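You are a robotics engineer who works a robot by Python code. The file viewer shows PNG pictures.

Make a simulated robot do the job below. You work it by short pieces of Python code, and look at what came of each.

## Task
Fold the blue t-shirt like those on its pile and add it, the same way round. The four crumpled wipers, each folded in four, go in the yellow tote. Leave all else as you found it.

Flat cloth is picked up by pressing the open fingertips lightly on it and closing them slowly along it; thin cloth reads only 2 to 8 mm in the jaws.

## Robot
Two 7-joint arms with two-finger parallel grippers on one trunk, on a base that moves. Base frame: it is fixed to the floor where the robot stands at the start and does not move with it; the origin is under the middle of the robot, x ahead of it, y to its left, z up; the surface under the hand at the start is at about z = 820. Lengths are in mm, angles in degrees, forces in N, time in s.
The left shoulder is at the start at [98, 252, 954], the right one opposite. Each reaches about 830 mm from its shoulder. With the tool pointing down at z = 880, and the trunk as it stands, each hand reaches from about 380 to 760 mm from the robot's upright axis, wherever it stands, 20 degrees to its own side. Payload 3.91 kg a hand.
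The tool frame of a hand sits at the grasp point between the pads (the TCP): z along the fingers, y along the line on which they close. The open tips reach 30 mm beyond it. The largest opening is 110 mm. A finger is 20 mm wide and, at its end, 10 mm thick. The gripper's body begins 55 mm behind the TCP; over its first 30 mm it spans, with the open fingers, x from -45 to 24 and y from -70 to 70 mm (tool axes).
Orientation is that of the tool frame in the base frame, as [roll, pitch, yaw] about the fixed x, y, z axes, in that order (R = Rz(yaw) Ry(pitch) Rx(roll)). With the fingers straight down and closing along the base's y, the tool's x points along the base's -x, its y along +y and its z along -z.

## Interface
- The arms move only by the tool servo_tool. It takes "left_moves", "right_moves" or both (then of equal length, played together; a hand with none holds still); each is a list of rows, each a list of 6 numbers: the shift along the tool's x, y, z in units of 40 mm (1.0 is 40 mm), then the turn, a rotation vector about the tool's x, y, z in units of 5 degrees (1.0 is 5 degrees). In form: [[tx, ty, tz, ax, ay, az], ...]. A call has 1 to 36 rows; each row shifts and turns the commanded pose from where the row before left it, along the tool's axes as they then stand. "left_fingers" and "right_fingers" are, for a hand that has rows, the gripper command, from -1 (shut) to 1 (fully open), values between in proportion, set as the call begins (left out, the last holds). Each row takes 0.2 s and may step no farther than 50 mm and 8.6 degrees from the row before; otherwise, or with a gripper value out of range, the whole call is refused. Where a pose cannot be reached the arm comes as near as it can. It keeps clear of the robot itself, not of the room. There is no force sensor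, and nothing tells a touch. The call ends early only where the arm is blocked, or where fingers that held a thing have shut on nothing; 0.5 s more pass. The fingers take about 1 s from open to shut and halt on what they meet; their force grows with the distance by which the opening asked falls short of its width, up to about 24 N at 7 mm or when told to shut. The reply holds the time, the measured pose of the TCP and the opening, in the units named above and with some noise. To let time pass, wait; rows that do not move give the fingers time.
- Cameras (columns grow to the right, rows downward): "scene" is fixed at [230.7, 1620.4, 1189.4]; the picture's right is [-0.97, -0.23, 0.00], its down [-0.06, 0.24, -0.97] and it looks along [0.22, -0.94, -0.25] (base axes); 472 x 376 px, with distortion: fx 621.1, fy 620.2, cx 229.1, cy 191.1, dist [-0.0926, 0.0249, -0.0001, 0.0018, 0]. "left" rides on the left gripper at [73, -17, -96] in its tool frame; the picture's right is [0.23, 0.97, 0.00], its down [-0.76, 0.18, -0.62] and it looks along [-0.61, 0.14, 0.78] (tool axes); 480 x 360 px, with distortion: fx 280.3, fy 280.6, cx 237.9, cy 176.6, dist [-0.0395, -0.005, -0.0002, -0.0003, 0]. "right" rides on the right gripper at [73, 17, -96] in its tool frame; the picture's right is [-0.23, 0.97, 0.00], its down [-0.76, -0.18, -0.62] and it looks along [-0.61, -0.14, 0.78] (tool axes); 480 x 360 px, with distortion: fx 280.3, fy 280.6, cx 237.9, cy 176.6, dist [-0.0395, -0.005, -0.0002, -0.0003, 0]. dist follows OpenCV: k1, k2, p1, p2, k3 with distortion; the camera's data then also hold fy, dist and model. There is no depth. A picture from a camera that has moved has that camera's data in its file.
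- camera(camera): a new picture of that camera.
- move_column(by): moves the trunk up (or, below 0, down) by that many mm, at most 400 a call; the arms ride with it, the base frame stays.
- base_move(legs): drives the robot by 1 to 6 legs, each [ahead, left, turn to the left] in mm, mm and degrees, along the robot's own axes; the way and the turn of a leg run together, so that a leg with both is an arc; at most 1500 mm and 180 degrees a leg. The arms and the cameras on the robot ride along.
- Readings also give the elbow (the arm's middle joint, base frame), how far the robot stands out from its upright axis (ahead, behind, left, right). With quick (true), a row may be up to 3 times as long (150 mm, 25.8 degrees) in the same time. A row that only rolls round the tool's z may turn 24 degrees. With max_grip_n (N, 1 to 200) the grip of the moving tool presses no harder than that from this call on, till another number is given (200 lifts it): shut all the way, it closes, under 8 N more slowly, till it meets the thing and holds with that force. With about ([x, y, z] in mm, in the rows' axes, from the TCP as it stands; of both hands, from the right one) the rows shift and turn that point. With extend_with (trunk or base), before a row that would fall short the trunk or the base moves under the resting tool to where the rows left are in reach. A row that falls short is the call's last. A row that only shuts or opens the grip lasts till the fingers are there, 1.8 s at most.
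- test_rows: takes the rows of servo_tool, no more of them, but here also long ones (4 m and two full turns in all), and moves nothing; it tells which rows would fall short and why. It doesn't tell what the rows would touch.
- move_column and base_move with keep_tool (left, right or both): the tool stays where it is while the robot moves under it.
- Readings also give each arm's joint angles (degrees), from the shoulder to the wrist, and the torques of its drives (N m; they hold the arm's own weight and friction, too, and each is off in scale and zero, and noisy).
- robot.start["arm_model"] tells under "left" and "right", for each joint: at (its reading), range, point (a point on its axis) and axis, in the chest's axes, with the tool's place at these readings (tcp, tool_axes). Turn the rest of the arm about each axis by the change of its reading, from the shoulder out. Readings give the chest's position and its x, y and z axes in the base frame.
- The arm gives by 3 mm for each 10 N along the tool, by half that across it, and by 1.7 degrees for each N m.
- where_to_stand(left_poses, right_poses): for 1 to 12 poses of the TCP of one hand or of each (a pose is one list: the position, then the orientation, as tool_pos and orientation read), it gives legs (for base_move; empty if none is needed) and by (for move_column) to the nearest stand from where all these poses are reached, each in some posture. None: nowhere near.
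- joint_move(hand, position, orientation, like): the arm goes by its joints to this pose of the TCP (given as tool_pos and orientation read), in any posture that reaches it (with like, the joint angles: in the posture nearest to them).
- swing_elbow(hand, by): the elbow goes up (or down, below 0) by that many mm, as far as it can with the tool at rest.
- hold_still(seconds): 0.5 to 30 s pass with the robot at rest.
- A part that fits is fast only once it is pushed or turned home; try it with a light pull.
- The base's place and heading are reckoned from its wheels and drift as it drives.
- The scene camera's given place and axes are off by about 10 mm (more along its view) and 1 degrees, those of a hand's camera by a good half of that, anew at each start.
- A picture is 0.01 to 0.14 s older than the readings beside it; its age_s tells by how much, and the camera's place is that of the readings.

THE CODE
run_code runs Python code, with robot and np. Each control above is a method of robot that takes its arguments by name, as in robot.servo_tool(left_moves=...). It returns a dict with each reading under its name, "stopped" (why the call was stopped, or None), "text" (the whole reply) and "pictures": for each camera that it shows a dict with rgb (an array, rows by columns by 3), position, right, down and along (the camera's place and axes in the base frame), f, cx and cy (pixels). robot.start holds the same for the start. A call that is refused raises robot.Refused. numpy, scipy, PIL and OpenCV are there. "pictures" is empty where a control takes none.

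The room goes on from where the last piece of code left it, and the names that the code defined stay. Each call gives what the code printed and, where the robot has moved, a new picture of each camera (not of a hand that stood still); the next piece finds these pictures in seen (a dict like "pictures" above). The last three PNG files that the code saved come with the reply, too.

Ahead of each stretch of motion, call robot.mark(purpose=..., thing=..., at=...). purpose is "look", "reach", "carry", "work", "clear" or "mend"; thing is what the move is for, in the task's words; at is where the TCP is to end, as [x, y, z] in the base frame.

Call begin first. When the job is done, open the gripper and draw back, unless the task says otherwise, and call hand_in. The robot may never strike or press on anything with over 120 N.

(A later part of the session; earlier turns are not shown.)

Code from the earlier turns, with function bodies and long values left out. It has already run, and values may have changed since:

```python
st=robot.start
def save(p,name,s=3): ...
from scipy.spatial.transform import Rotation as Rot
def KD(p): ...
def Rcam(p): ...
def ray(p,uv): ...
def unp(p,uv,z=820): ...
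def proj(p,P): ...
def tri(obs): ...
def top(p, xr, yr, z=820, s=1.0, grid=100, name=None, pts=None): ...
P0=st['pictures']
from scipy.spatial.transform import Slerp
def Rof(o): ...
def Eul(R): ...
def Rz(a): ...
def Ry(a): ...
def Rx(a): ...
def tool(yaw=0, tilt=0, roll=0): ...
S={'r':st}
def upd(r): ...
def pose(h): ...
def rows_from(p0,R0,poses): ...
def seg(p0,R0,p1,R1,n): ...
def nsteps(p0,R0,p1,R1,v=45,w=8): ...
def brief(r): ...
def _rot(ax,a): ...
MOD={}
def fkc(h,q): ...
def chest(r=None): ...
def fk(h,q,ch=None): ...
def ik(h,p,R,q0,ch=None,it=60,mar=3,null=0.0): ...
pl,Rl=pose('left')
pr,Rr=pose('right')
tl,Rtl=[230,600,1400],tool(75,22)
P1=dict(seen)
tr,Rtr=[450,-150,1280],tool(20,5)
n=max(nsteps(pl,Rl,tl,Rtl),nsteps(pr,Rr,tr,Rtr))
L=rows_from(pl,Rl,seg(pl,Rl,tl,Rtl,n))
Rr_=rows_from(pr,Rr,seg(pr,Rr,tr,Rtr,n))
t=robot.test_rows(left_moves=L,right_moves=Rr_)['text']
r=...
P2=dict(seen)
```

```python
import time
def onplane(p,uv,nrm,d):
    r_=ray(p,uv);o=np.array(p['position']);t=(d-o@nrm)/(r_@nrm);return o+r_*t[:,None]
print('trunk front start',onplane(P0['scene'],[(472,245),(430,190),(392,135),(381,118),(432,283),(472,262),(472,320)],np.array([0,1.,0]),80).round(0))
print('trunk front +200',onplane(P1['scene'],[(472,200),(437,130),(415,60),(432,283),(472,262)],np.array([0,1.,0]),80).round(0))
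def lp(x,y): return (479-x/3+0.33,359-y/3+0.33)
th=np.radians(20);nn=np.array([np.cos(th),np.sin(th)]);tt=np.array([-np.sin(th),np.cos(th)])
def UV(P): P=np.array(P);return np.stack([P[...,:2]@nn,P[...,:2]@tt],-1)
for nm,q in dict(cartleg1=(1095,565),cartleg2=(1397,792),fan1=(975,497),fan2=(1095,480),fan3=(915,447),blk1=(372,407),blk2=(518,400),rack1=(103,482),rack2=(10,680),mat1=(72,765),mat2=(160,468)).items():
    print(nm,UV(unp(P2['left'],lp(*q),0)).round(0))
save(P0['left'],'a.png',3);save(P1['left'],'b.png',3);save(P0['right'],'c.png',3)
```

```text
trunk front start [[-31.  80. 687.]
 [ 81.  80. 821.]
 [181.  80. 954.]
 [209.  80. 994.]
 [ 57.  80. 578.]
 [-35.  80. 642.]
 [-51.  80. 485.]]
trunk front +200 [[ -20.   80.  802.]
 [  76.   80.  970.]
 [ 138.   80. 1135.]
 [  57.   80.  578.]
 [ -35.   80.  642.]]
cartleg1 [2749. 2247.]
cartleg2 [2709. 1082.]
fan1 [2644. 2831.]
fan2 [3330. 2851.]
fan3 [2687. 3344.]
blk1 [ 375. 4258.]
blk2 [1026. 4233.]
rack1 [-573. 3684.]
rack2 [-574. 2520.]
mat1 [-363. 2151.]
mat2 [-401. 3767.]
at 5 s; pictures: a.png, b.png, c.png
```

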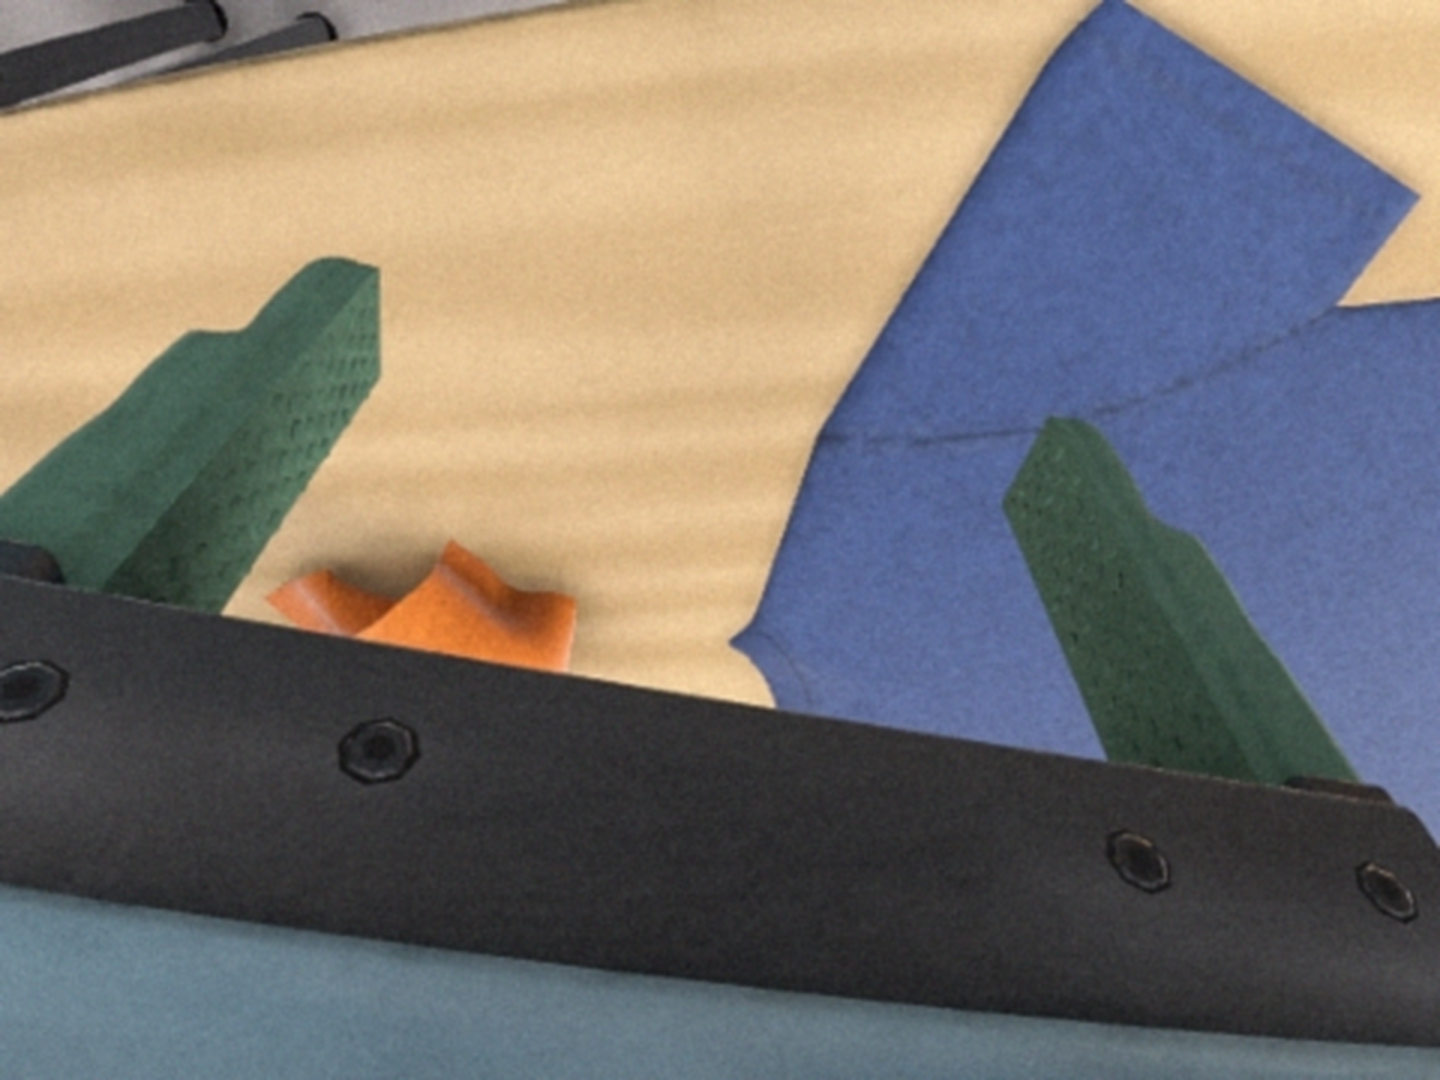

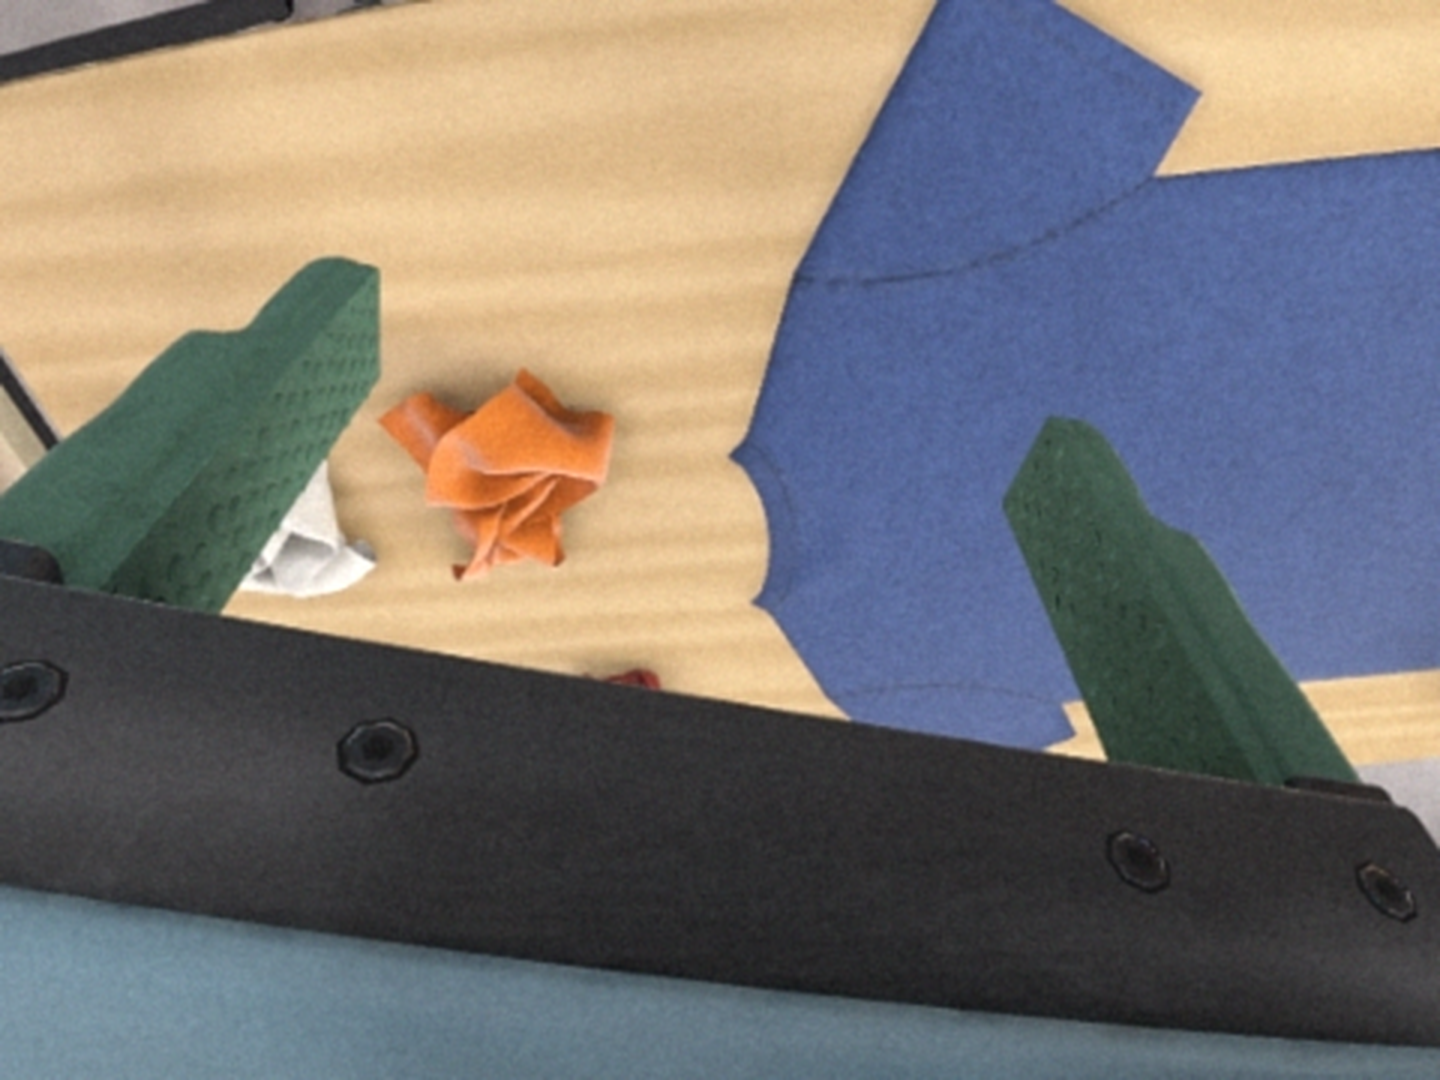

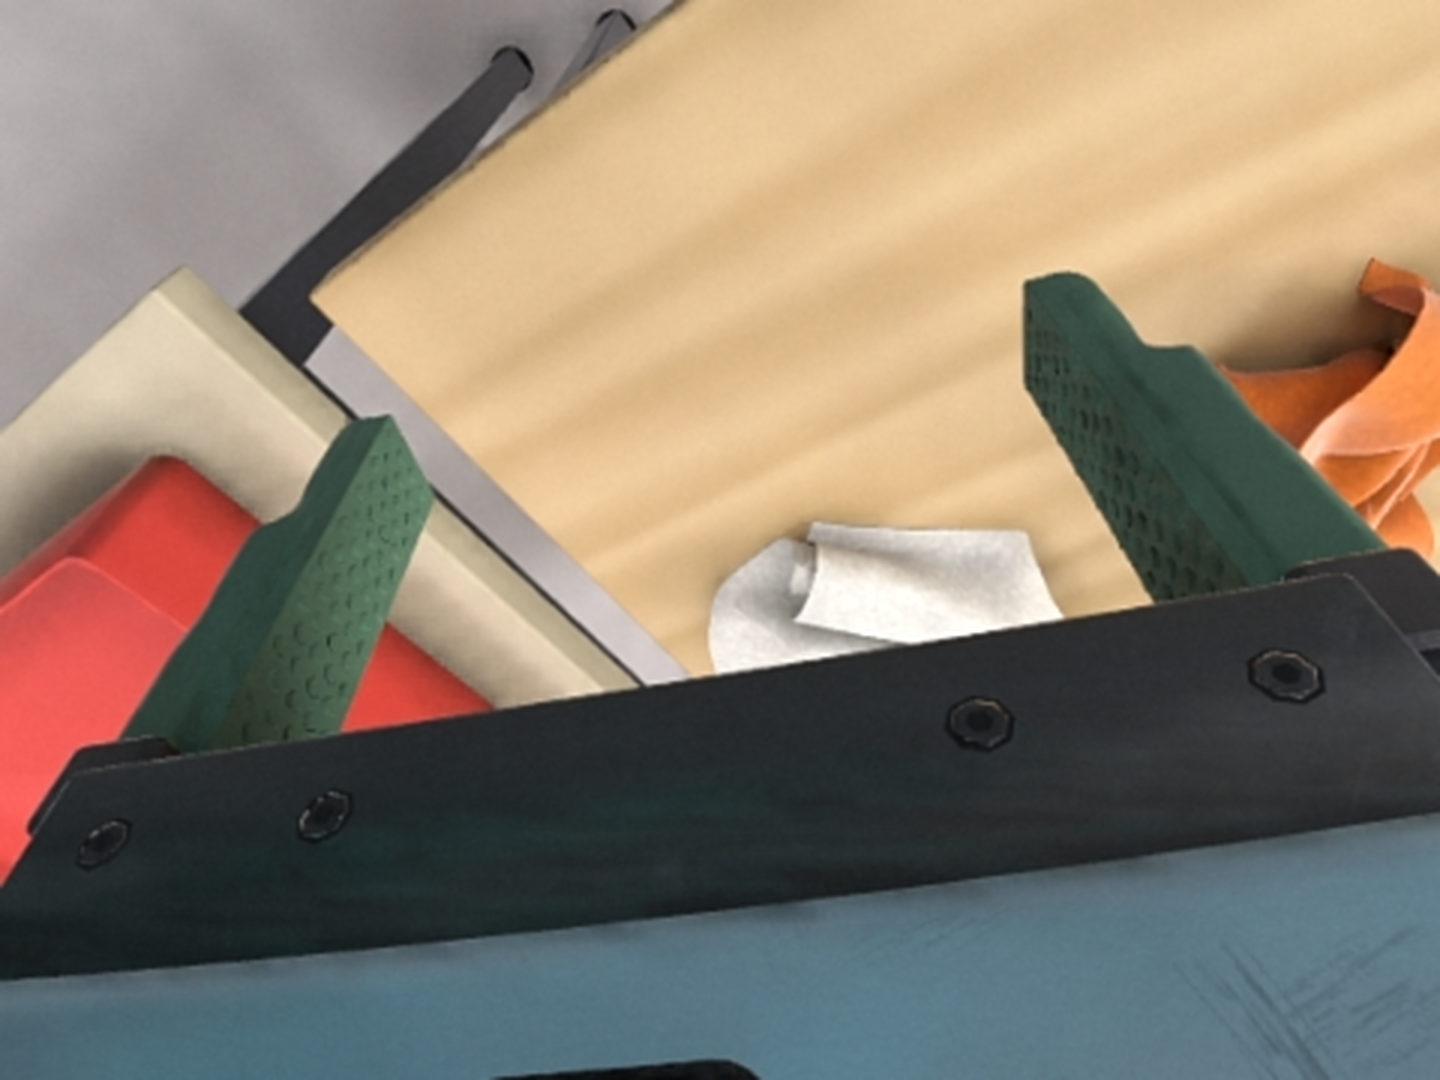

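```python
def x3(x,y,s=3): return ((x+0.5)/s-0.5,(y+0.5)/s-0.5)
for h in('left','right'):
    p=P0[h];tp=np.array(st[h+'_tool_pos']);R=Rof(st[h+'_orientation'])
    print(h,(R.T@(p['position']-tp)).round(1),(Rcam(p)@R).round(4))
    for q in [(10,-55,30),(-10,-55,30),(10,55,30),(-10,55,30)]:
        print(q,((proj(p,tp+R@np.array(q))[0]+0.5)*3-0.5).round(0))
print('z by two left views')
for a,b in [((729,641),(729,455)),((819,438),(795,273)),((1338,307),(1156,176)),((1421,196),(1201,93)),((451,539),(522,368)),((266,597),(377,420))]:
    print(tri([(P0['left'],x3(*a)),(P1['left'],x3(*b))]))
save(P1['right'],'a.png',3);save(P2['left'],'b.png',3);save(P2['right'],'c.png',3)
```

```text
left [ 73.3 -16.3 -97.3] [[ 2.271e-01  9.739e-01  7.000e-04]
 [-7.629e-01  1.784e-01 -6.215e-01]
 [-6.054e-01  1.406e-01  7.834e-01]]
(10, -55, 30) [388. 293.]
(-10, -55, 30) [388. 401.]
(10, 55, 30) [1026.  428.]
(-10, 55, 30) [979. 516.]
right [ 72.7  17.  -96.9] [[-2.281e-01  9.736e-01  7.000e-04]
 [-7.625e-01 -1.782e-01 -6.219e-01]
 [-6.054e-01 -1.424e-01  7.831e-01]]
(10, -55, 30) [399. 427.]
(-10, -55, 30) [446. 515.]
(10, 55, 30) [1039.  291.]
(-10, 55, 30) [1039.  399.]
z by two left views
(array([567.19907449, 512.80516939, 822.70452233]), [array([ 1.2, -0. ]), array([-0.9,  0. ])])
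(array([411.74016923, 519.42696429, 837.91412057]), [array([ 2.1, -0.3]), array([-1.5,  0.3])])
(array([305.38672036, 735.30880672, 815.54739102]), [array([ 0.3, -0.3]), array([-0.2,  0.2])])
(array([253.14977463, 735.54964085, 818.83582423]), [array([-0.2,  0.3]), array([ 0.1, -0.2])])
(array([525.42801221, 350.49415941, 821.79845169]), [array([1.2, 0.5]), array([-0.9, -0.4])])
(array([592.07399777, 247.36393467, 821.09307038]), [array([0.8, 0.4]), array([-0.6, -0.3])])
at 5 s; pictures: a.png, b.png, c.png
```

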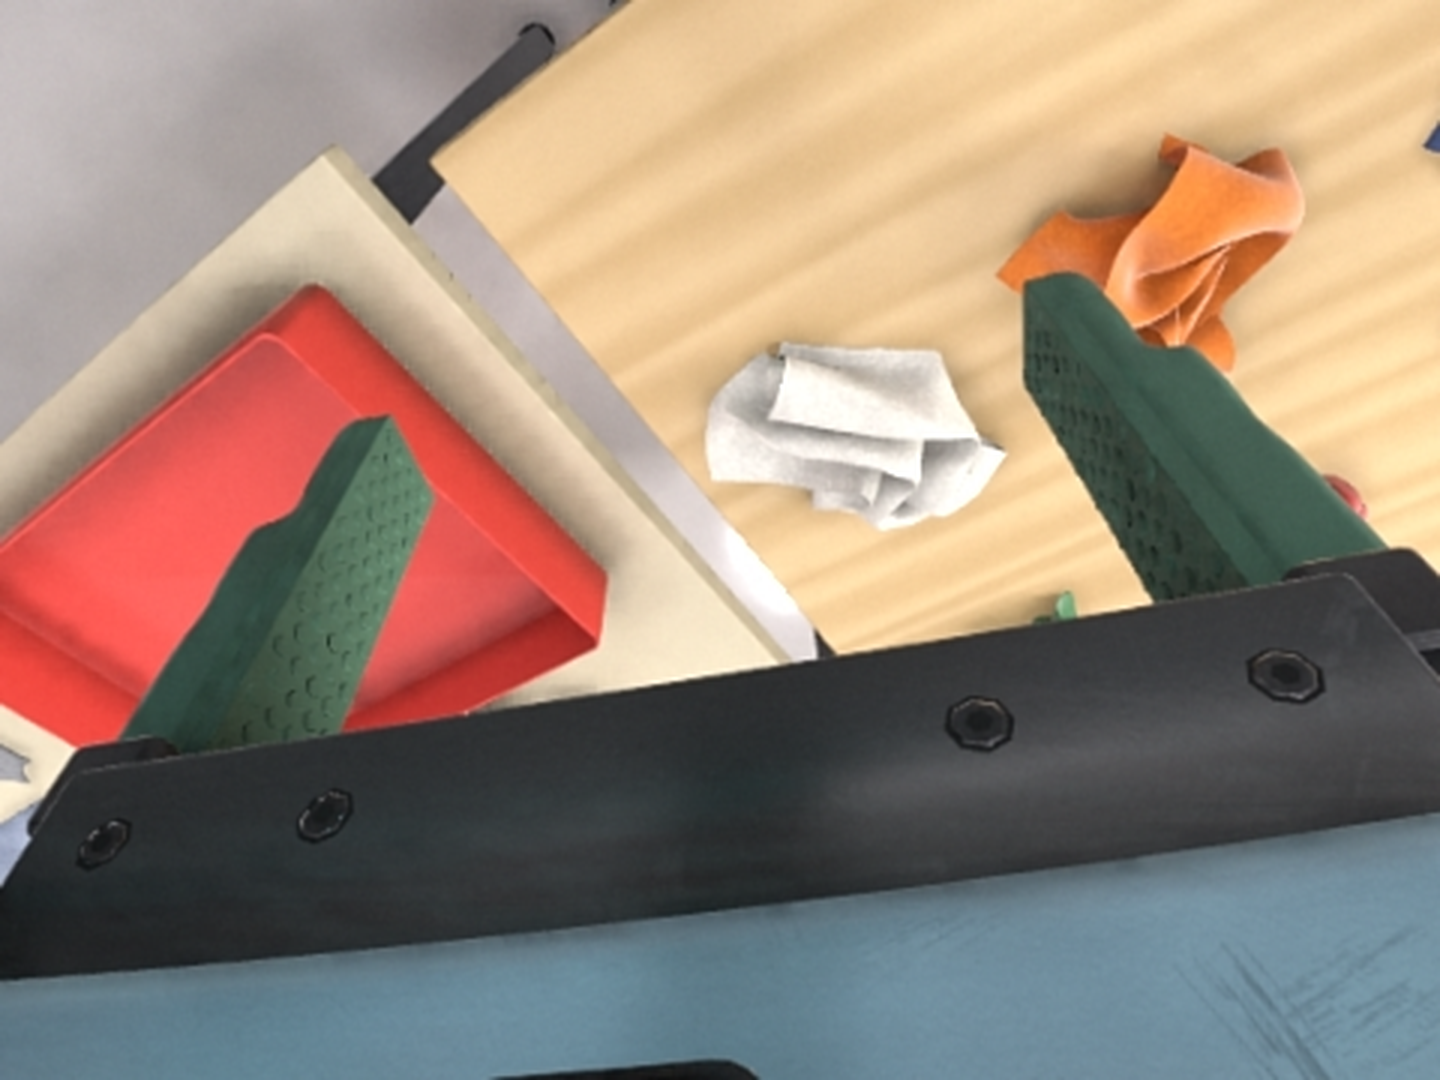

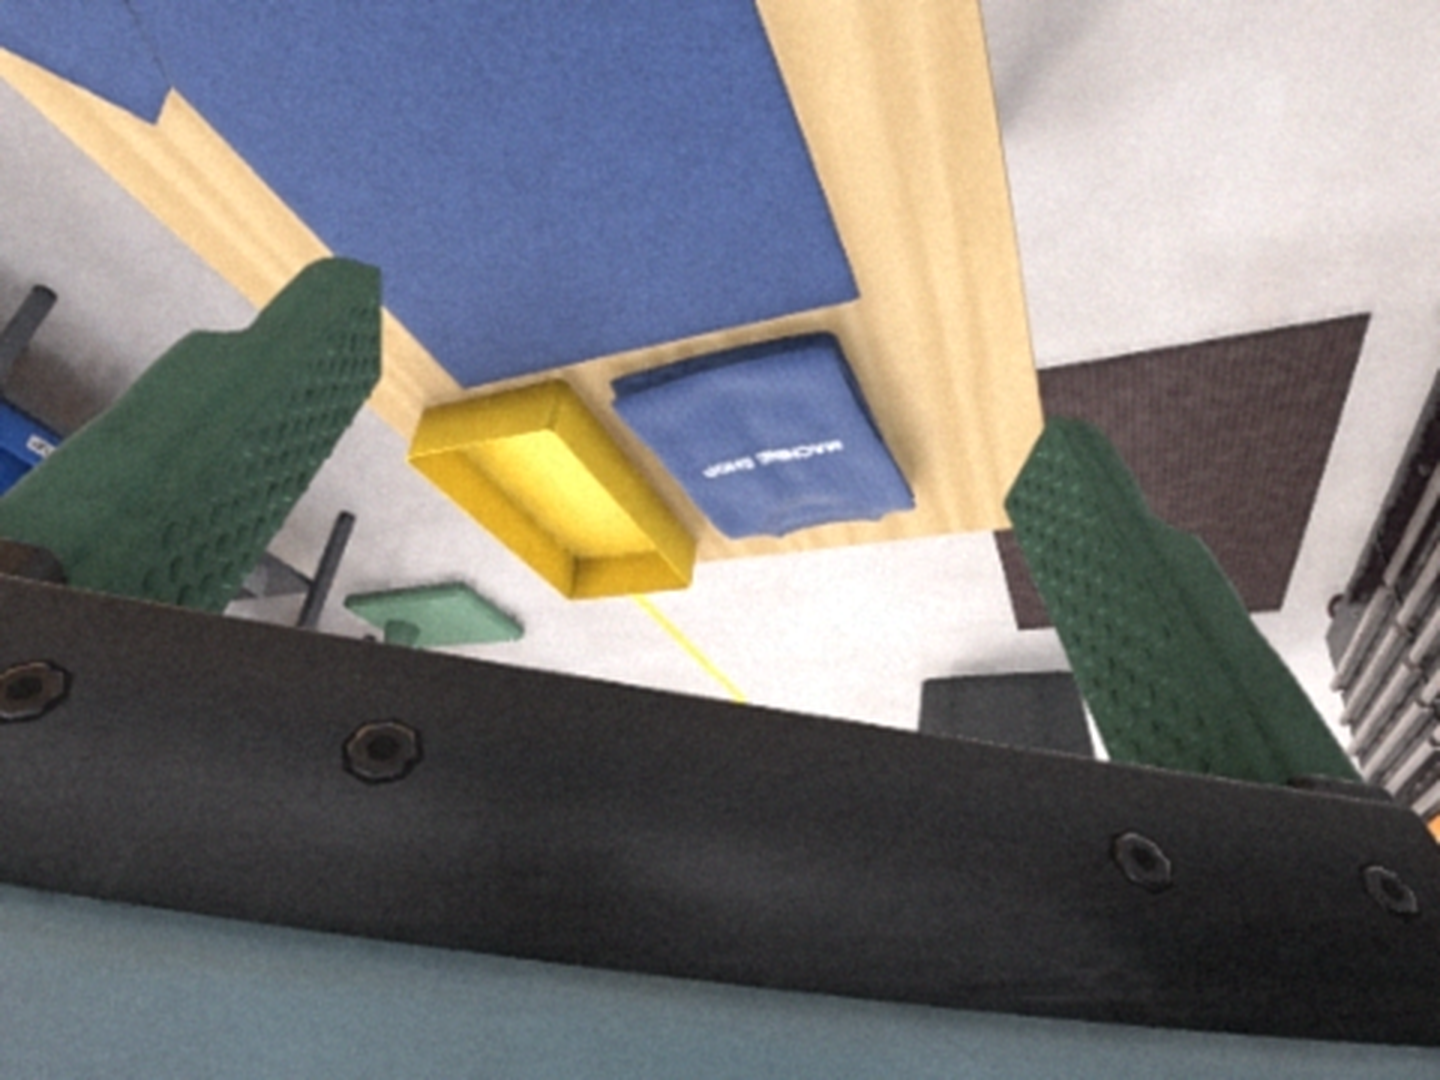

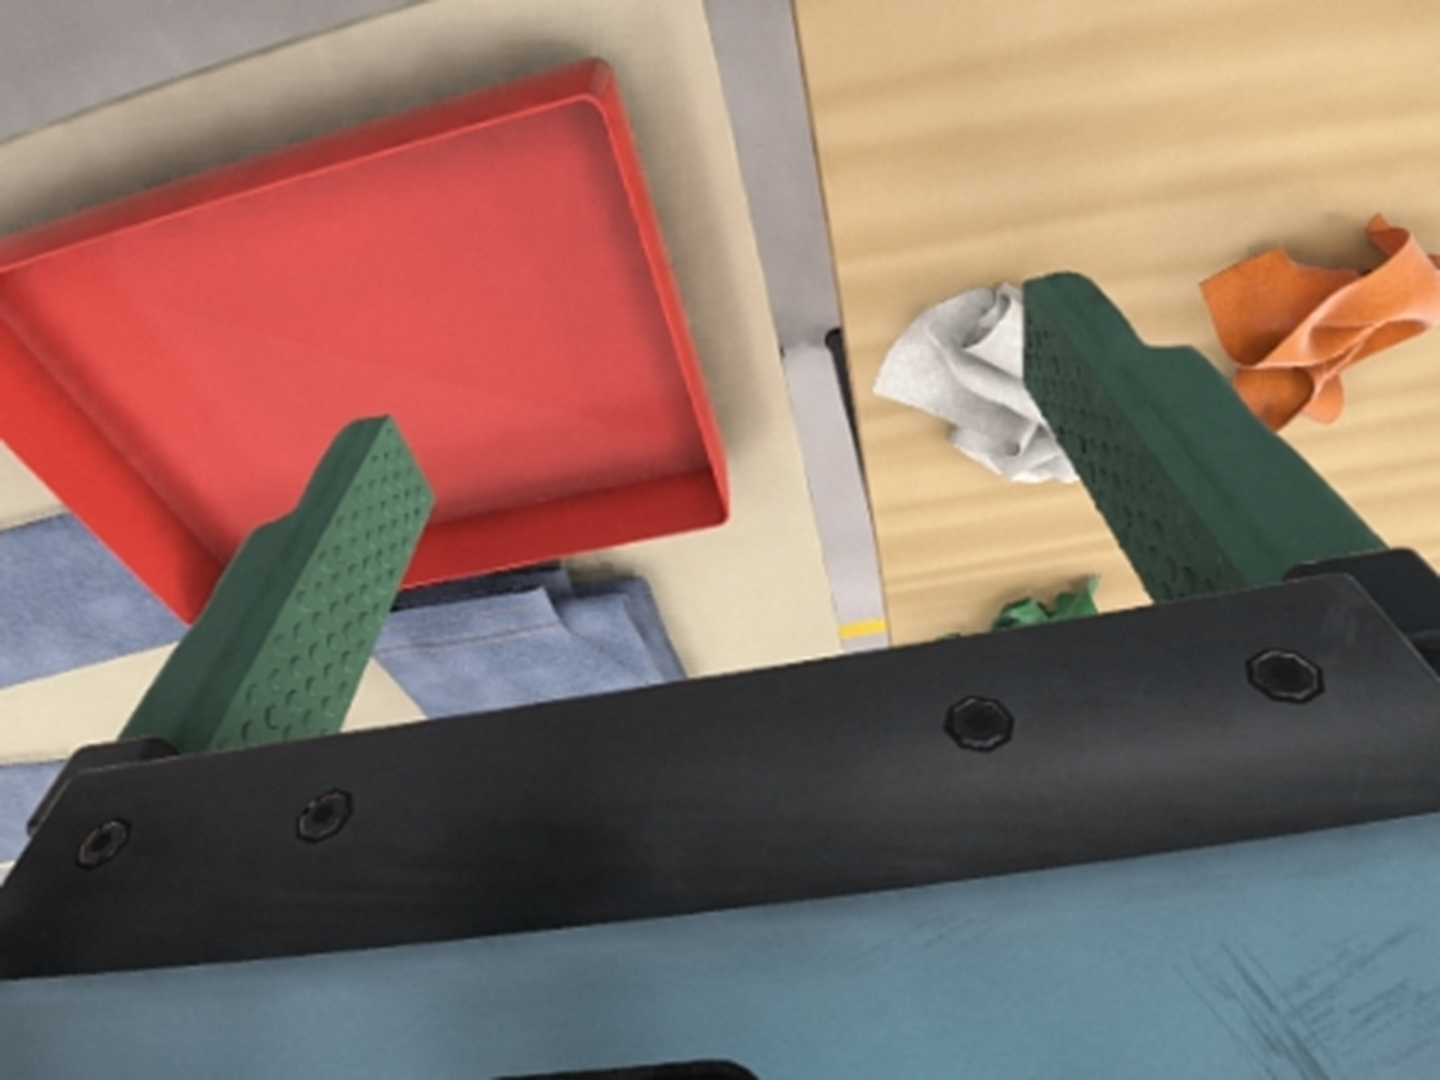

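```python
from scipy.optimize import least_squares
CAL={'left':np.zeros(6),'right':np.zeros(6),'scene':np.zeros(6)}
def corr(p,c):
    q=dict(p);R=Rcam(p)
    q['position']=np.array(p['position'])+R.T@c[:3]
    R2=Rot.from_rotvec(c[3:],degrees=True).as_matrix()@R
    q['right'],q['down'],q['along']=R2
    return q
def toolcam(h):
    sg=-1 if h=='left' else 1
    R=np.array([[-sg*0.2276,0.9738,0.0007],[-0.7627,-sg*0.1783,-0.6217],[-0.6054,-sg*0.1415,0.7832]])
    p=dict(P0[h]);p['position']=np.array([73.,sg*16.8,-96.6]);p['right'],p['down'],p['along']=R;return p
VIEWS={'s':('scene',P0['scene']),'l0':('left',P0['left']),'l1':('left',P1['left']),'l2':('left',P2['left']),'r0':('right',P0['right']),'r1':('right',P1['right']),'r2':('right',P2['right'])}
OBS={ 'colN':{'s':(613,683),'l0':(729,641),'l1':(729,455),'r1':(1423,147)},
 'colF':{'s':(383,692),'l1':(752,603)},
 'slN_tip':{'s':(1153,747),'l0':(1113,-3)},
 'slN_low':{'s':(1091,839),'l0':(1421,196),'l1':(1201,93)},
 'pitN':{'s':(993,834),'l0':(1338,307),'l1':(1156,176)},
 'shN':{'s':(833,706),'l0':(819,438),'l1':(795,273)},
 'shF':{'s':(157,733),'l1':(833,702)},
 'pitF':{'l1':(1062,703),'l2':(173,88)},
 'slF_low':{'l1':(1075,735),'l2':(158,126)},
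 'tabRF':{'s':(917,515),'r0':(311,294),'r1':(430,161)},
 'hemN':{'l2':(859,297)},'hemF':{'l2':(464,388)},
 '*or1':{'l0':(451,539),'l1':(522,368),'r0':(1371,259),'r1':(1167,133),'r2':(1380,213)},
 '*or2':{'l0':(266,597),'l1':(377,420),'r1':(996,275),'r2':(1200,285)},
 '*nb':{'r0':(148,290),'r1':(318,157)},
}
FING={'left':[((1,-1),(380,268)),((-1,-1),(380,378)),((1,1),(1047,418)),((-1,1),(1003,503))],'right':[((1,-1),(388,416)),((-1,-1),(435,497)),((1,1),(1024,283)),((-1,1),(1024,385))]}
def BA(VIEWS,OBS,show=True):
    vn=list(VIEWS);pn=list(OBS)
    x0=[np.zeros(18),[820,10,55,30],np.zeros(6*len(vn))]
    for k in pn:
        v,uv=next(iter(OBS[k].items()));x0.append(unp(VIEWS[v][1],x3(*uv),820))
    x0=np.concatenate(x0)
    def un(x): return {'left':x[:6],'right':x[6:12],'scene':x[12:18]},x[18],x[19:22],x[22:22+6*len(vn)].reshape(-1,6),x[22+6*len(vn):].reshape(-1,3)
    def f(x):
        C,z,fg,dv,P=un(x);res=[]
        res+=list(C['left']/[3,3,3,.6,.6,.6])+list(C['right']/[3,3,3,.6,.6,.6])+list(C['scene']/[10,10,20,1,1,1])+[(z-820)/4]+list((fg-[10,55,30])/0.6)
        res+=list((dv/[1.5,1.5,1.5,.15,.15,.15]).ravel())
        cams={v:corr(VIEWS[v][1],C[VIEWS[v][0]]+dv[i]) for i,v in enumerate(vn)}
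        for k,Pk in zip(pn,P):
            if k[0]!='*':res.append((Pk[2]-z-1)/0.7)
            for v,uv in OBS[k].items():
                res+=list((proj(cams[v],Pk)[0]-x3(*uv))/(0.6 if k[:2]!='sh' else 1.5))
        for h in FING:
            c=corr(toolcam(h),C[h])
            for s,uv in FING[h]: res+=list((proj(c,[s[0]*fg[0],s[1]*fg[1],fg[2]])[0]-x3(*uv))/0.8)
        return np.array(res)
    s=least_squares(f,x0,loss='soft_l1',f_scale=2);C,z,fg,dv,P=un(s.x)
    if show: print('rms',np.sqrt(np.mean(s.fun**2)),'max',np.abs(s.fun).max(),'z',z,fg.round(1),{k:v.round(2) for k,v in C.items()})
    return C,z,dict(zip(pn,P)),dv
C,zt,PT,dv=BA(VIEWS,OBS)
CAL=C
for k,v in PT.items():print(k,v.round(1),UV(v).round(0))
e=[unp(corr(P2['left'],C['left']),x3(*q),zt) for q in [(980,5),(1041,400)]]+[PT['tabRF']]+[unp(corr(P1['left'],C['left']),x3(*q),zt) for q in [(5,85),(410,3)]]+[unp(corr(P0['scene'],C['scene']),x3(*q),zt) for q in [(1412,955)]]
print(UV(e).round(0))
print('far',UV([unp(corr(P2['left'],C['left']),x3(*q),zt) for q in [(3,80),(255,305),(405,450)]]).round(0),'left end',UV([unp(corr(P2['left'],C['left']),x3(*q),zt) for q in [(700,562),(1005,528)]]).round(0),'RB',UV(unp(corr(P0['scene'],C['scene']),x3(50,542),zt)))
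```

```text
rms 0.5043279786669158 max 1.7550026125707685 z 820.435434898663 [ 9.5 55.5 30. ] {'left': array([ 0.87,  2.66,  5.27, -0.11,  0.56,  0.74]), 'right': array([ 1.4 ,  3.48, -2.1 , -0.17, -0.39,  0.2 ]), 'scene': array([ -9.77,  15.05, -14.28,  -0.68,   1.13,  -0.06])}
colN [572.5 509.5 821.2] [712. 283.]
colF [715.2 564.8 821.7] [865. 286.]
slN_tip [225.9 565.2 821.6] [406. 454.]
slN_low [256.4 723.2 821.9] [488. 592.]
pitN [307.  721.7 821. ] [535. 573.]
shN [424.7 519.  821.3] [577. 342.]
shF [819.8 673.6 821.5] [1001.  353.]
pitF [779.8 899.2 821.4] [1040.  578.]
slF_low [820.1 936.4 821.4] [1091.  599.]
tabRF [451.  -87.8 821.3] [ 394. -237.]
hemN [ 165.3 1118.   821.4] [538. 994.]
hemF [ 634.3 1295.4  821.4] [1039. 1000.]
*or1 [532.5 347.2 820.5] [619. 144.]
*or2 [601.4 243.6 819.7] [648.  23.]
*nb [ 432.8 -152.9  822.4] [ 354. -292.]
[[ 383.  745.]
 [ 377. 1208.]
 [ 394. -237.]
 [ 390. -121.]
 [ 388.  141.]
 [ 387.  742.]]
far [[1192.  513.]
 [1190.  808.]
 [1211. 1094.]] left end [[ 925. 1489.]
 [ 446. 1485.]] RB [1193.58396365 -220.14411003]
at 5 s; pictures: none, as the robot has not moved
```

```python
ZT=820.5
def chest_at(hh):
    f=hh/200;pitch=38.2+(25.4-38.2)*f
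    return np.array([82.1+(42.5-82.1)*f,0,966.6+193.2*f]),Ry(pitch)
rng=np.random.default_rng(0)
def anyik(h,p,R,ch,n=8,seeds=[]):
    out=[]
    m=MOD[h]
    for i in range(n+len(seeds)):
        q0=seeds[i] if i<len(seeds) else rng.uniform(m['rng'][:,0],m['rng'][:,1])*0.8
        q,e,a=ik(h,p,R,q0,ch,it=50)
        if e<1 and a<0.5:
            el=fk(h,q,ch)[2][3]
            if el[2]>900: out.append((q,el))
    return out
t0=time.time()
for hh in (0,100,200,290):
    ch=chest_at(hh)
    for yaw,tilt in ((0,0),(90,0),(0,30),(0,-30)):
        ok=[x for x in range(200,900,50) if anyik('right',[x,-240,850],tool(yaw,tilt),ch,n=2,seeds=[S['r']['right_joint angles'],[60,40,-40,80,-60,70,-60]])]
        print(hh,yaw,tilt,ok)
print(time.time()-t0)
cl=corr(P2['left'],CAL['left'])
for nm,q,z in [('pile nb',(835,333),822),('pile fb',(611,381),825),('pile ft',(614,402),850),('pile nt',(838,350),850),('pile cn',(914,508),848),('pile cf',(728,538),848),('tote b1',(565,379),821),('tote b2',(425,409),821),('tote b3',(696,546),821)]:
    print(nm,UV(unp(cl,x3(*q),z)).round(0))
for z in (880,890,900,910): print(z,UV(unp(cl,[x3(*q) for q in [(549,430),(409,461),(570,599),(692,586)]],z)).round(0).tolist())
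```

```text
0 0 0 [400, 450, 500, 550, 600, 650, 700]
0 90 0 [400, 450, 500, 550, 600, 650, 700]
0 0 30 [500, 550, 600, 650, 700, 750, 800]
0 0 -30 [300, 350, 400, 450, 500, 550, 600]
100 0 0 [350, 400, 450, 500, 550, 600, 650, 700]
100 90 0 [350, 400, 450, 500, 550, 600, 650, 700]
100 0 30 [450, 500, 550, 600, 650, 700, 750, 800]
100 0 -30 [300, 350, 400, 450, 500, 550, 600]
200 0 0 [350, 400, 450, 500, 550, 600, 650]
200 90 0 [350, 400, 450, 500, 550, 600, 650]
200 0 30 [400, 450, 500, 550, 600, 650, 700, 750]
200 0 -30 [200, 250, 300, 350, 400, 450, 500, 550]
290 0 0 [250, 300, 350, 400, 450, 500, 550, 600, 650]
290 90 0 [250, 300, 350, 400, 450, 500, 550, 600, 650]
290 0 30 [300, 400, 450, 500, 550, 600, 650, 700]
290 0 -30 [200, 250, 300, 350, 400, 450, 500, 550]
6.164678573608398
pile nb [ 573. 1038.]
pile fb [ 846. 1039.]
pile ft [ 843. 1049.]
pile nt [ 568. 1035.]
pile cn [ 552. 1360.]
pile cf [ 830. 1381.]
tote b1 [ 903. 1024.]
tote b2 [1117. 1024.]
tote b3 [ 910. 1437.]
880 [[923.0, 1042.0], [1146.0, 1051.0], [1148.0, 1464.0], [919.0, 1459.0]]
890 [[914.0, 1031.0], [1132.0, 1040.0], [1134.0, 1446.0], [910.0, 1441.0]]
900 [[904.0, 1020.0], [1119.0, 1029.0], [1121.0, 1428.0], [901.0, 1423.0]]
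910 [[895.0, 1009.0], [1106.0, 1018.0], [1108.0, 1410.0], [891.0, 1405.0]]
at 5 s; pictures: none, as the robot has not moved
```

```python
# table frame T: (u,v,z); W: T -> odometry frame, refined after each drive
W={'th':20.0,'t':np.zeros(3)}
def T2B(P): return np.array(P,float)@Rz(W['th']).T+W['t']
def B2T(P): return (np.array(P,float)-W['t'])@Rz(W['th'])
def poseT(h):
    p,R=pose(h);return B2T(p),Rz(-W['th'])@R
def standT():
    x,y,hd=S['r']['robot x, y, heading'];return np.r_[B2T([x,y,0])[:2],hd-W['th']]
def camT(p,name):
    q=corr(p,CAL[name]);Rw=Rz(W['th'])
    q['position']=B2T(q['position'])
    for k in('right','down','along'):q[k]=np.array(q[k])@Rw
    return q
def leg_to(u,v,hd=0):
    s=standT();d=hd-s[2];dp=Rz(-(s[2]+d/2))[:2,:2]@(np.array([u,v])-s[:2])
    if abs(d)>1e-3: dp=dp/(np.sin(np.radians(d/2))/np.radians(d/2))
    return [float(dp[0]),float(dp[1]),float(d)]
def mark(purpose,thing,atT): robot.mark(purpose=purpose,thing=thing,at=[float(round(x,1)) for x in T2B(atT)])
def state():
    r=S['r'];print('t',r['t'],'stopped',r['stopped'],'stand',standT().round(1),'chest z',r['chest position'][2])
    for h in('left','right'):
        p,R=poseT(h);print(' ',h,p.round(1),'zdir',R[:,2].round(2),'ydir',R[:,1].round(2),'w',r[h+'_grip_width'],'q',np.round(r[h+'_joint angles']).astype(int).tolist(),'elb',B2T(r[h+'_elbow']).round(0))
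lg=leg_to(-80,715,0);print(lg)
mark('reach','the blue t-shirt',[152,1315,1400])
upd(robot.base_move(legs=[lg]));state();print(S['r']['stands out'])
```

```text
[-202.77114569462586, 692.7006056789852, 20.3]
t 12.5 stopped None stand [-7.890e+01  7.187e+02  1.000e-01] chest z 1159.0
  left [ 145.4 1317.8 1400.7] zdir [ 0.1   0.36 -0.93] ydir [-0.97  0.25 -0.  ] w 110.1 q [52, 144, -7, 79, 118, -108, 53] elb [-114. 1169. 1402.]
  right [ 368.5  569.1 1280.6] zdir [ 0.08  0.03 -1.  ] ydir [-0.34  0.94  0.  ] w 110.1 q [150, 31, -81, 88, -62, 112, -134] elb [ 225.  321. 1325.]
[490.0, 290.0, 640.0, 470.0]
at 12 s; pictures: scene, right, left
```

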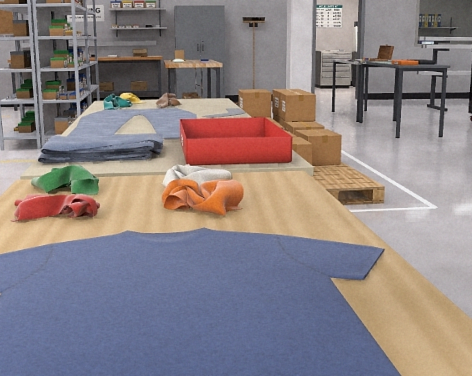

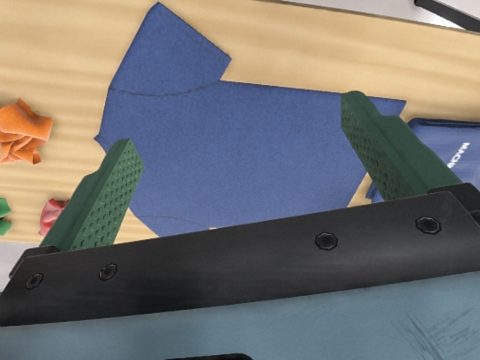

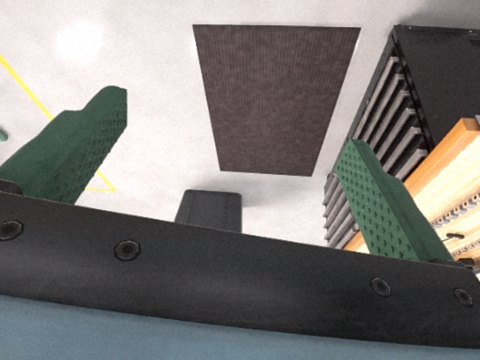

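```python
np.set_printoptions(suppress=True,linewidth=200)
P3=dict(seen)
from scipy.interpolate import PchipInterpolator, CubicSpline
def curve(h,wps,dense=40):
    # wps: list of (p,R) in T; returns dense samples, param = waypoint index
    p0,R0=CMD[h] if CMD.get(h) is not None else poseT(h)
    ps=np.array([p0]+[np.array(w[0],float) for w in wps]);Rs=[R0]
    for w in wps: Rs.append(Rs[-1] if w[1] is None else w[1])
    k=np.arange(len(ps));s=np.linspace(0,len(wps),dense*len(wps)+1)
    f=PchipInterpolator(k,ps) if len(wps)>1 else (lambda x:ps[0]+np.outer(x,ps[1]-ps[0]))
    sl=Slerp(k,Rot.from_matrix(Rs))
    return s,f,sl
CMD={'left':None,'right':None}
def plan(left=None,right=None,v=45,w=8,ease=True):
    hs={h:x for h,x in(('left',left),('right',right)) if x}
    n=len(next(iter(hs.values())));assert all(len(x)==n for x in hs.values())
    cv={h:curve(h,x) for h,x in hs.items()};s=next(iter(cv.values()))[0]
    vv=np.array(v,float) if np.ndim(v) else np.full(n,float(v))
    vs=vv[np.minimum((0.5*(s[1:]+s[:-1])).astype(int),n-1)]
    cost=np.full(len(s)-1,1e-6)
    for h,(s,f,sl) in cv.items():
        P=f(s);R=sl(s)
        cost=np.maximum(cost,np.linalg.norm(np.diff(P,axis=0),axis=1)/vs)
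        cost=np.maximum(cost,np.degrees((R[:-1].inv()*R[1:]).magnitude())/w)
    cum=np.r_[0,np.cumsum(cost)];N=max(1,int(np.ceil(cum[-1]-1e-3)))
    if ease and N>=3:
        wts=np.r_[0.5,np.ones(N-1),0.5];tk=np.cumsum(wts)/wts.sum()*cum[-1]
    else: tk=np.arange(1,N+1)/N*cum[-1]
    sk=np.clip(np.interp(tk,cum,s),0,n);sk[-1]=n
    return {h:list(zip(f(sk),sl(sk).as_matrix())) for h,(s,f,sl) in cv.items()}
def torows(pl):
    out={}
    for h,poses in pl.items():
        p0,R0=CMD[h] if CMD.get(h) is not None else poseT(h)
        out[h+'_moves']=rows_from(p0,R0,poses)
    return out
def test(pl):
    rw=torows(pl);N=len(next(iter(pl.values())))
    if N>36:
        idx=np.unique(np.round(np.linspace(0,N-1,36)).astype(int));rw=torows({h:[x[i] for i in idx] for h,x in pl.items()})
    return robot.test_rows(**rw)['text']
def run(pl,lf=None,rf=None,check=True,quiet=False,**kw):
    if check:
        t=test(pl)
        if t.strip()!='every row is in reach': print('NOT RUN:',t);return False
    N=len(next(iter(pl.values())))
    for a in range(0,N,36):
        part={h:x[a:a+36] for h,x in pl.items()};rw=torows(part)
        if lf is not None and 'left' in pl: rw['left_fingers']=lf
        if rf is not None and 'right' in pl: rw['right_fingers']=rf
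        r=upd(robot.servo_tool(**rw,**kw))
        if r['stopped']: print('STOPPED',r['stopped']);state();return False
    if not quiet:
        for h,x in pl.items():
            p,R=poseT(h);print(h,'err',(p-x[-1][0]).round(1),round(np.degrees(Rot.from_matrix(R.T@x[-1][1]).magnitude()),1),end='; ')
        print('rows',N)
    return True
def fw(mm): return float(np.clip(mm/55-1,-1,1))
def snap(name):
    r=robot.camera(camera=name);return camT(r['pictures'][name],name)
def snapavg(name,n=4):
    cs=[snap(name) for i in range(n)];c=cs[0];c['rgb']=np.mean([x['rgb'] for x in cs],0).round().astype('u1')
    for k in('position','right','down','along'):c[k]=np.mean([x[k] for x in cs],0)
    return c
c=camT(P3['right'],'right')
PTT={k:np.r_[UV(v),v[2]] for k,v in PT.items()}
top(c,(300,1200),(100,1300),z=ZT+1,s=1.1,name='a.png',pts=list(PTT.values()))
pl=plan(left=[([430,1150,1150],tool(0,5))],right=[([400,480,1060],tool(0,0))]);print(test(pl))
```

```text
every row is in reach
at 12 s; pictures: scene, a.png
```

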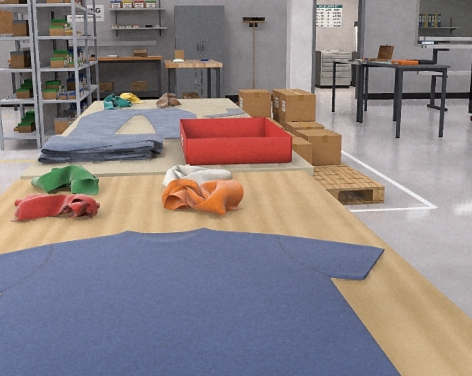

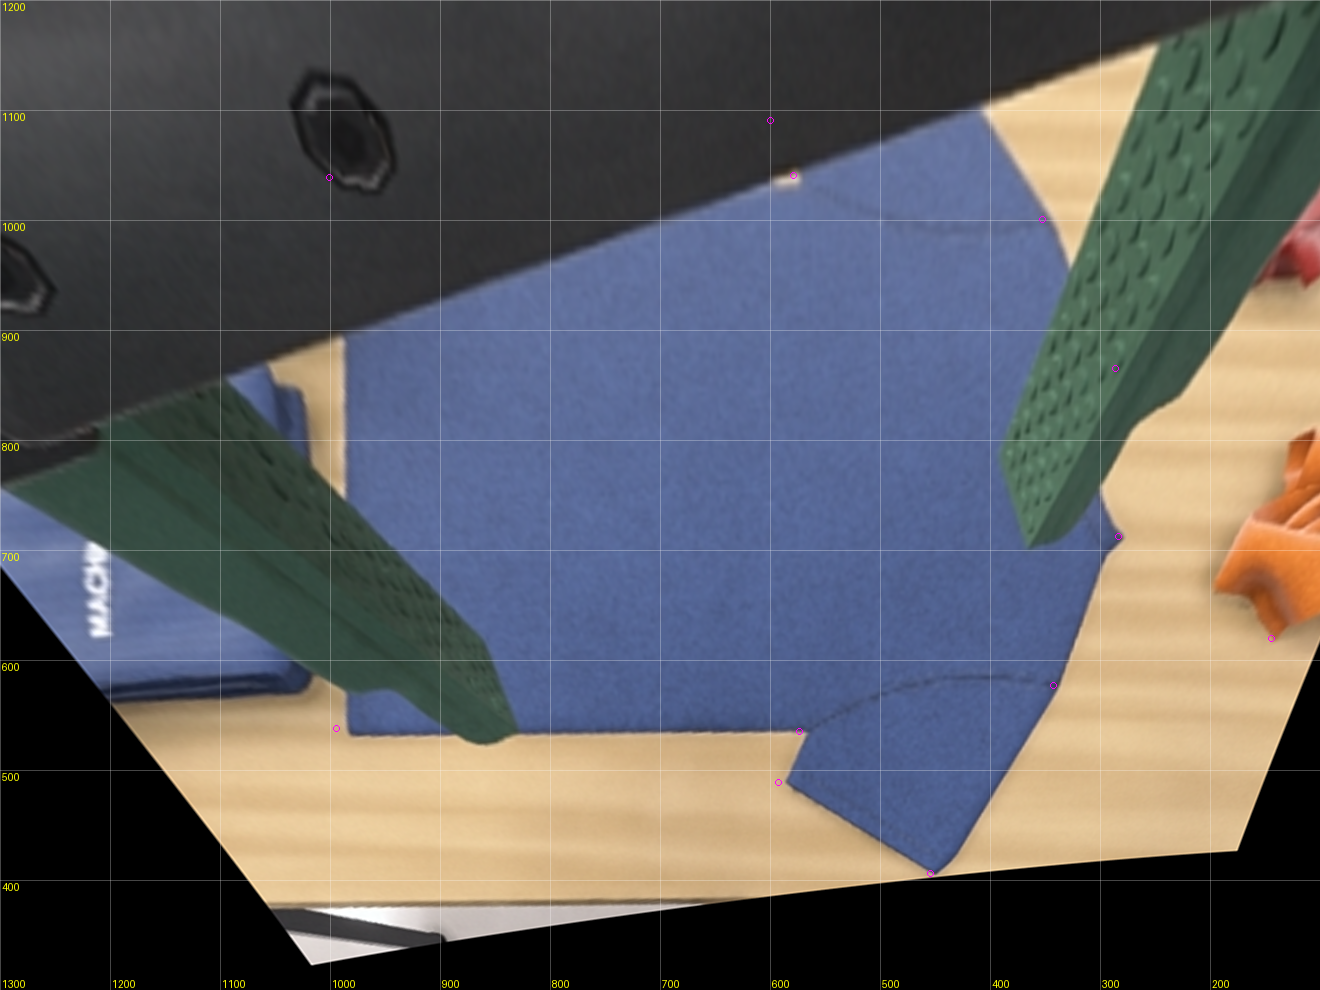

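```python
pl=plan(left=[([440,1170,1130],tool(0,8))],right=[([400,480,1060],tool(0,0))])
mark('reach','the blue t-shirt',[440,1170,1130])
run(pl);state()
cL=snapavg('left');cR=snapavg('right')
save(np.ascontiguousarray(cL['rgb'][::-1,::-1]),'l.png',3)
top(cL,(400,1000),(900,1500),z=ZT+28,s=1.8,name='a.png',grid=50)
top(cR,(350,800),(200,750),z=ZT+1,s=2,name='b.png',grid=50,pts=list(PTT.values()))
```

```text
left err [-0.1 -0.2  0.6] 0.1; right err [-0.2 -0.1 -0.7] 0.3; rows 11
t 15.8 stopped None stand [-79.  718.9   0.1] chest z 1159.3
  left [ 439.9 1169.8 1130.6] zdir [ 0.14  0.   -0.99] ydir [-0.  1. -0.] w 110.1 q [-3, 131, 24, 86, 124, -75, 13] elb [ 109. 1214. 1339.]
  right [ 399.8  479.9 1059.3] zdir [ 0.  0. -1.] ydir [-0.  1.  0.] w 110.1 q [134, 49, -97, 107, -76, 93, -122] elb [ 211.  236. 1225.]
at 16 s; pictures: scene, right, left, l.png, a.png, b.png
```

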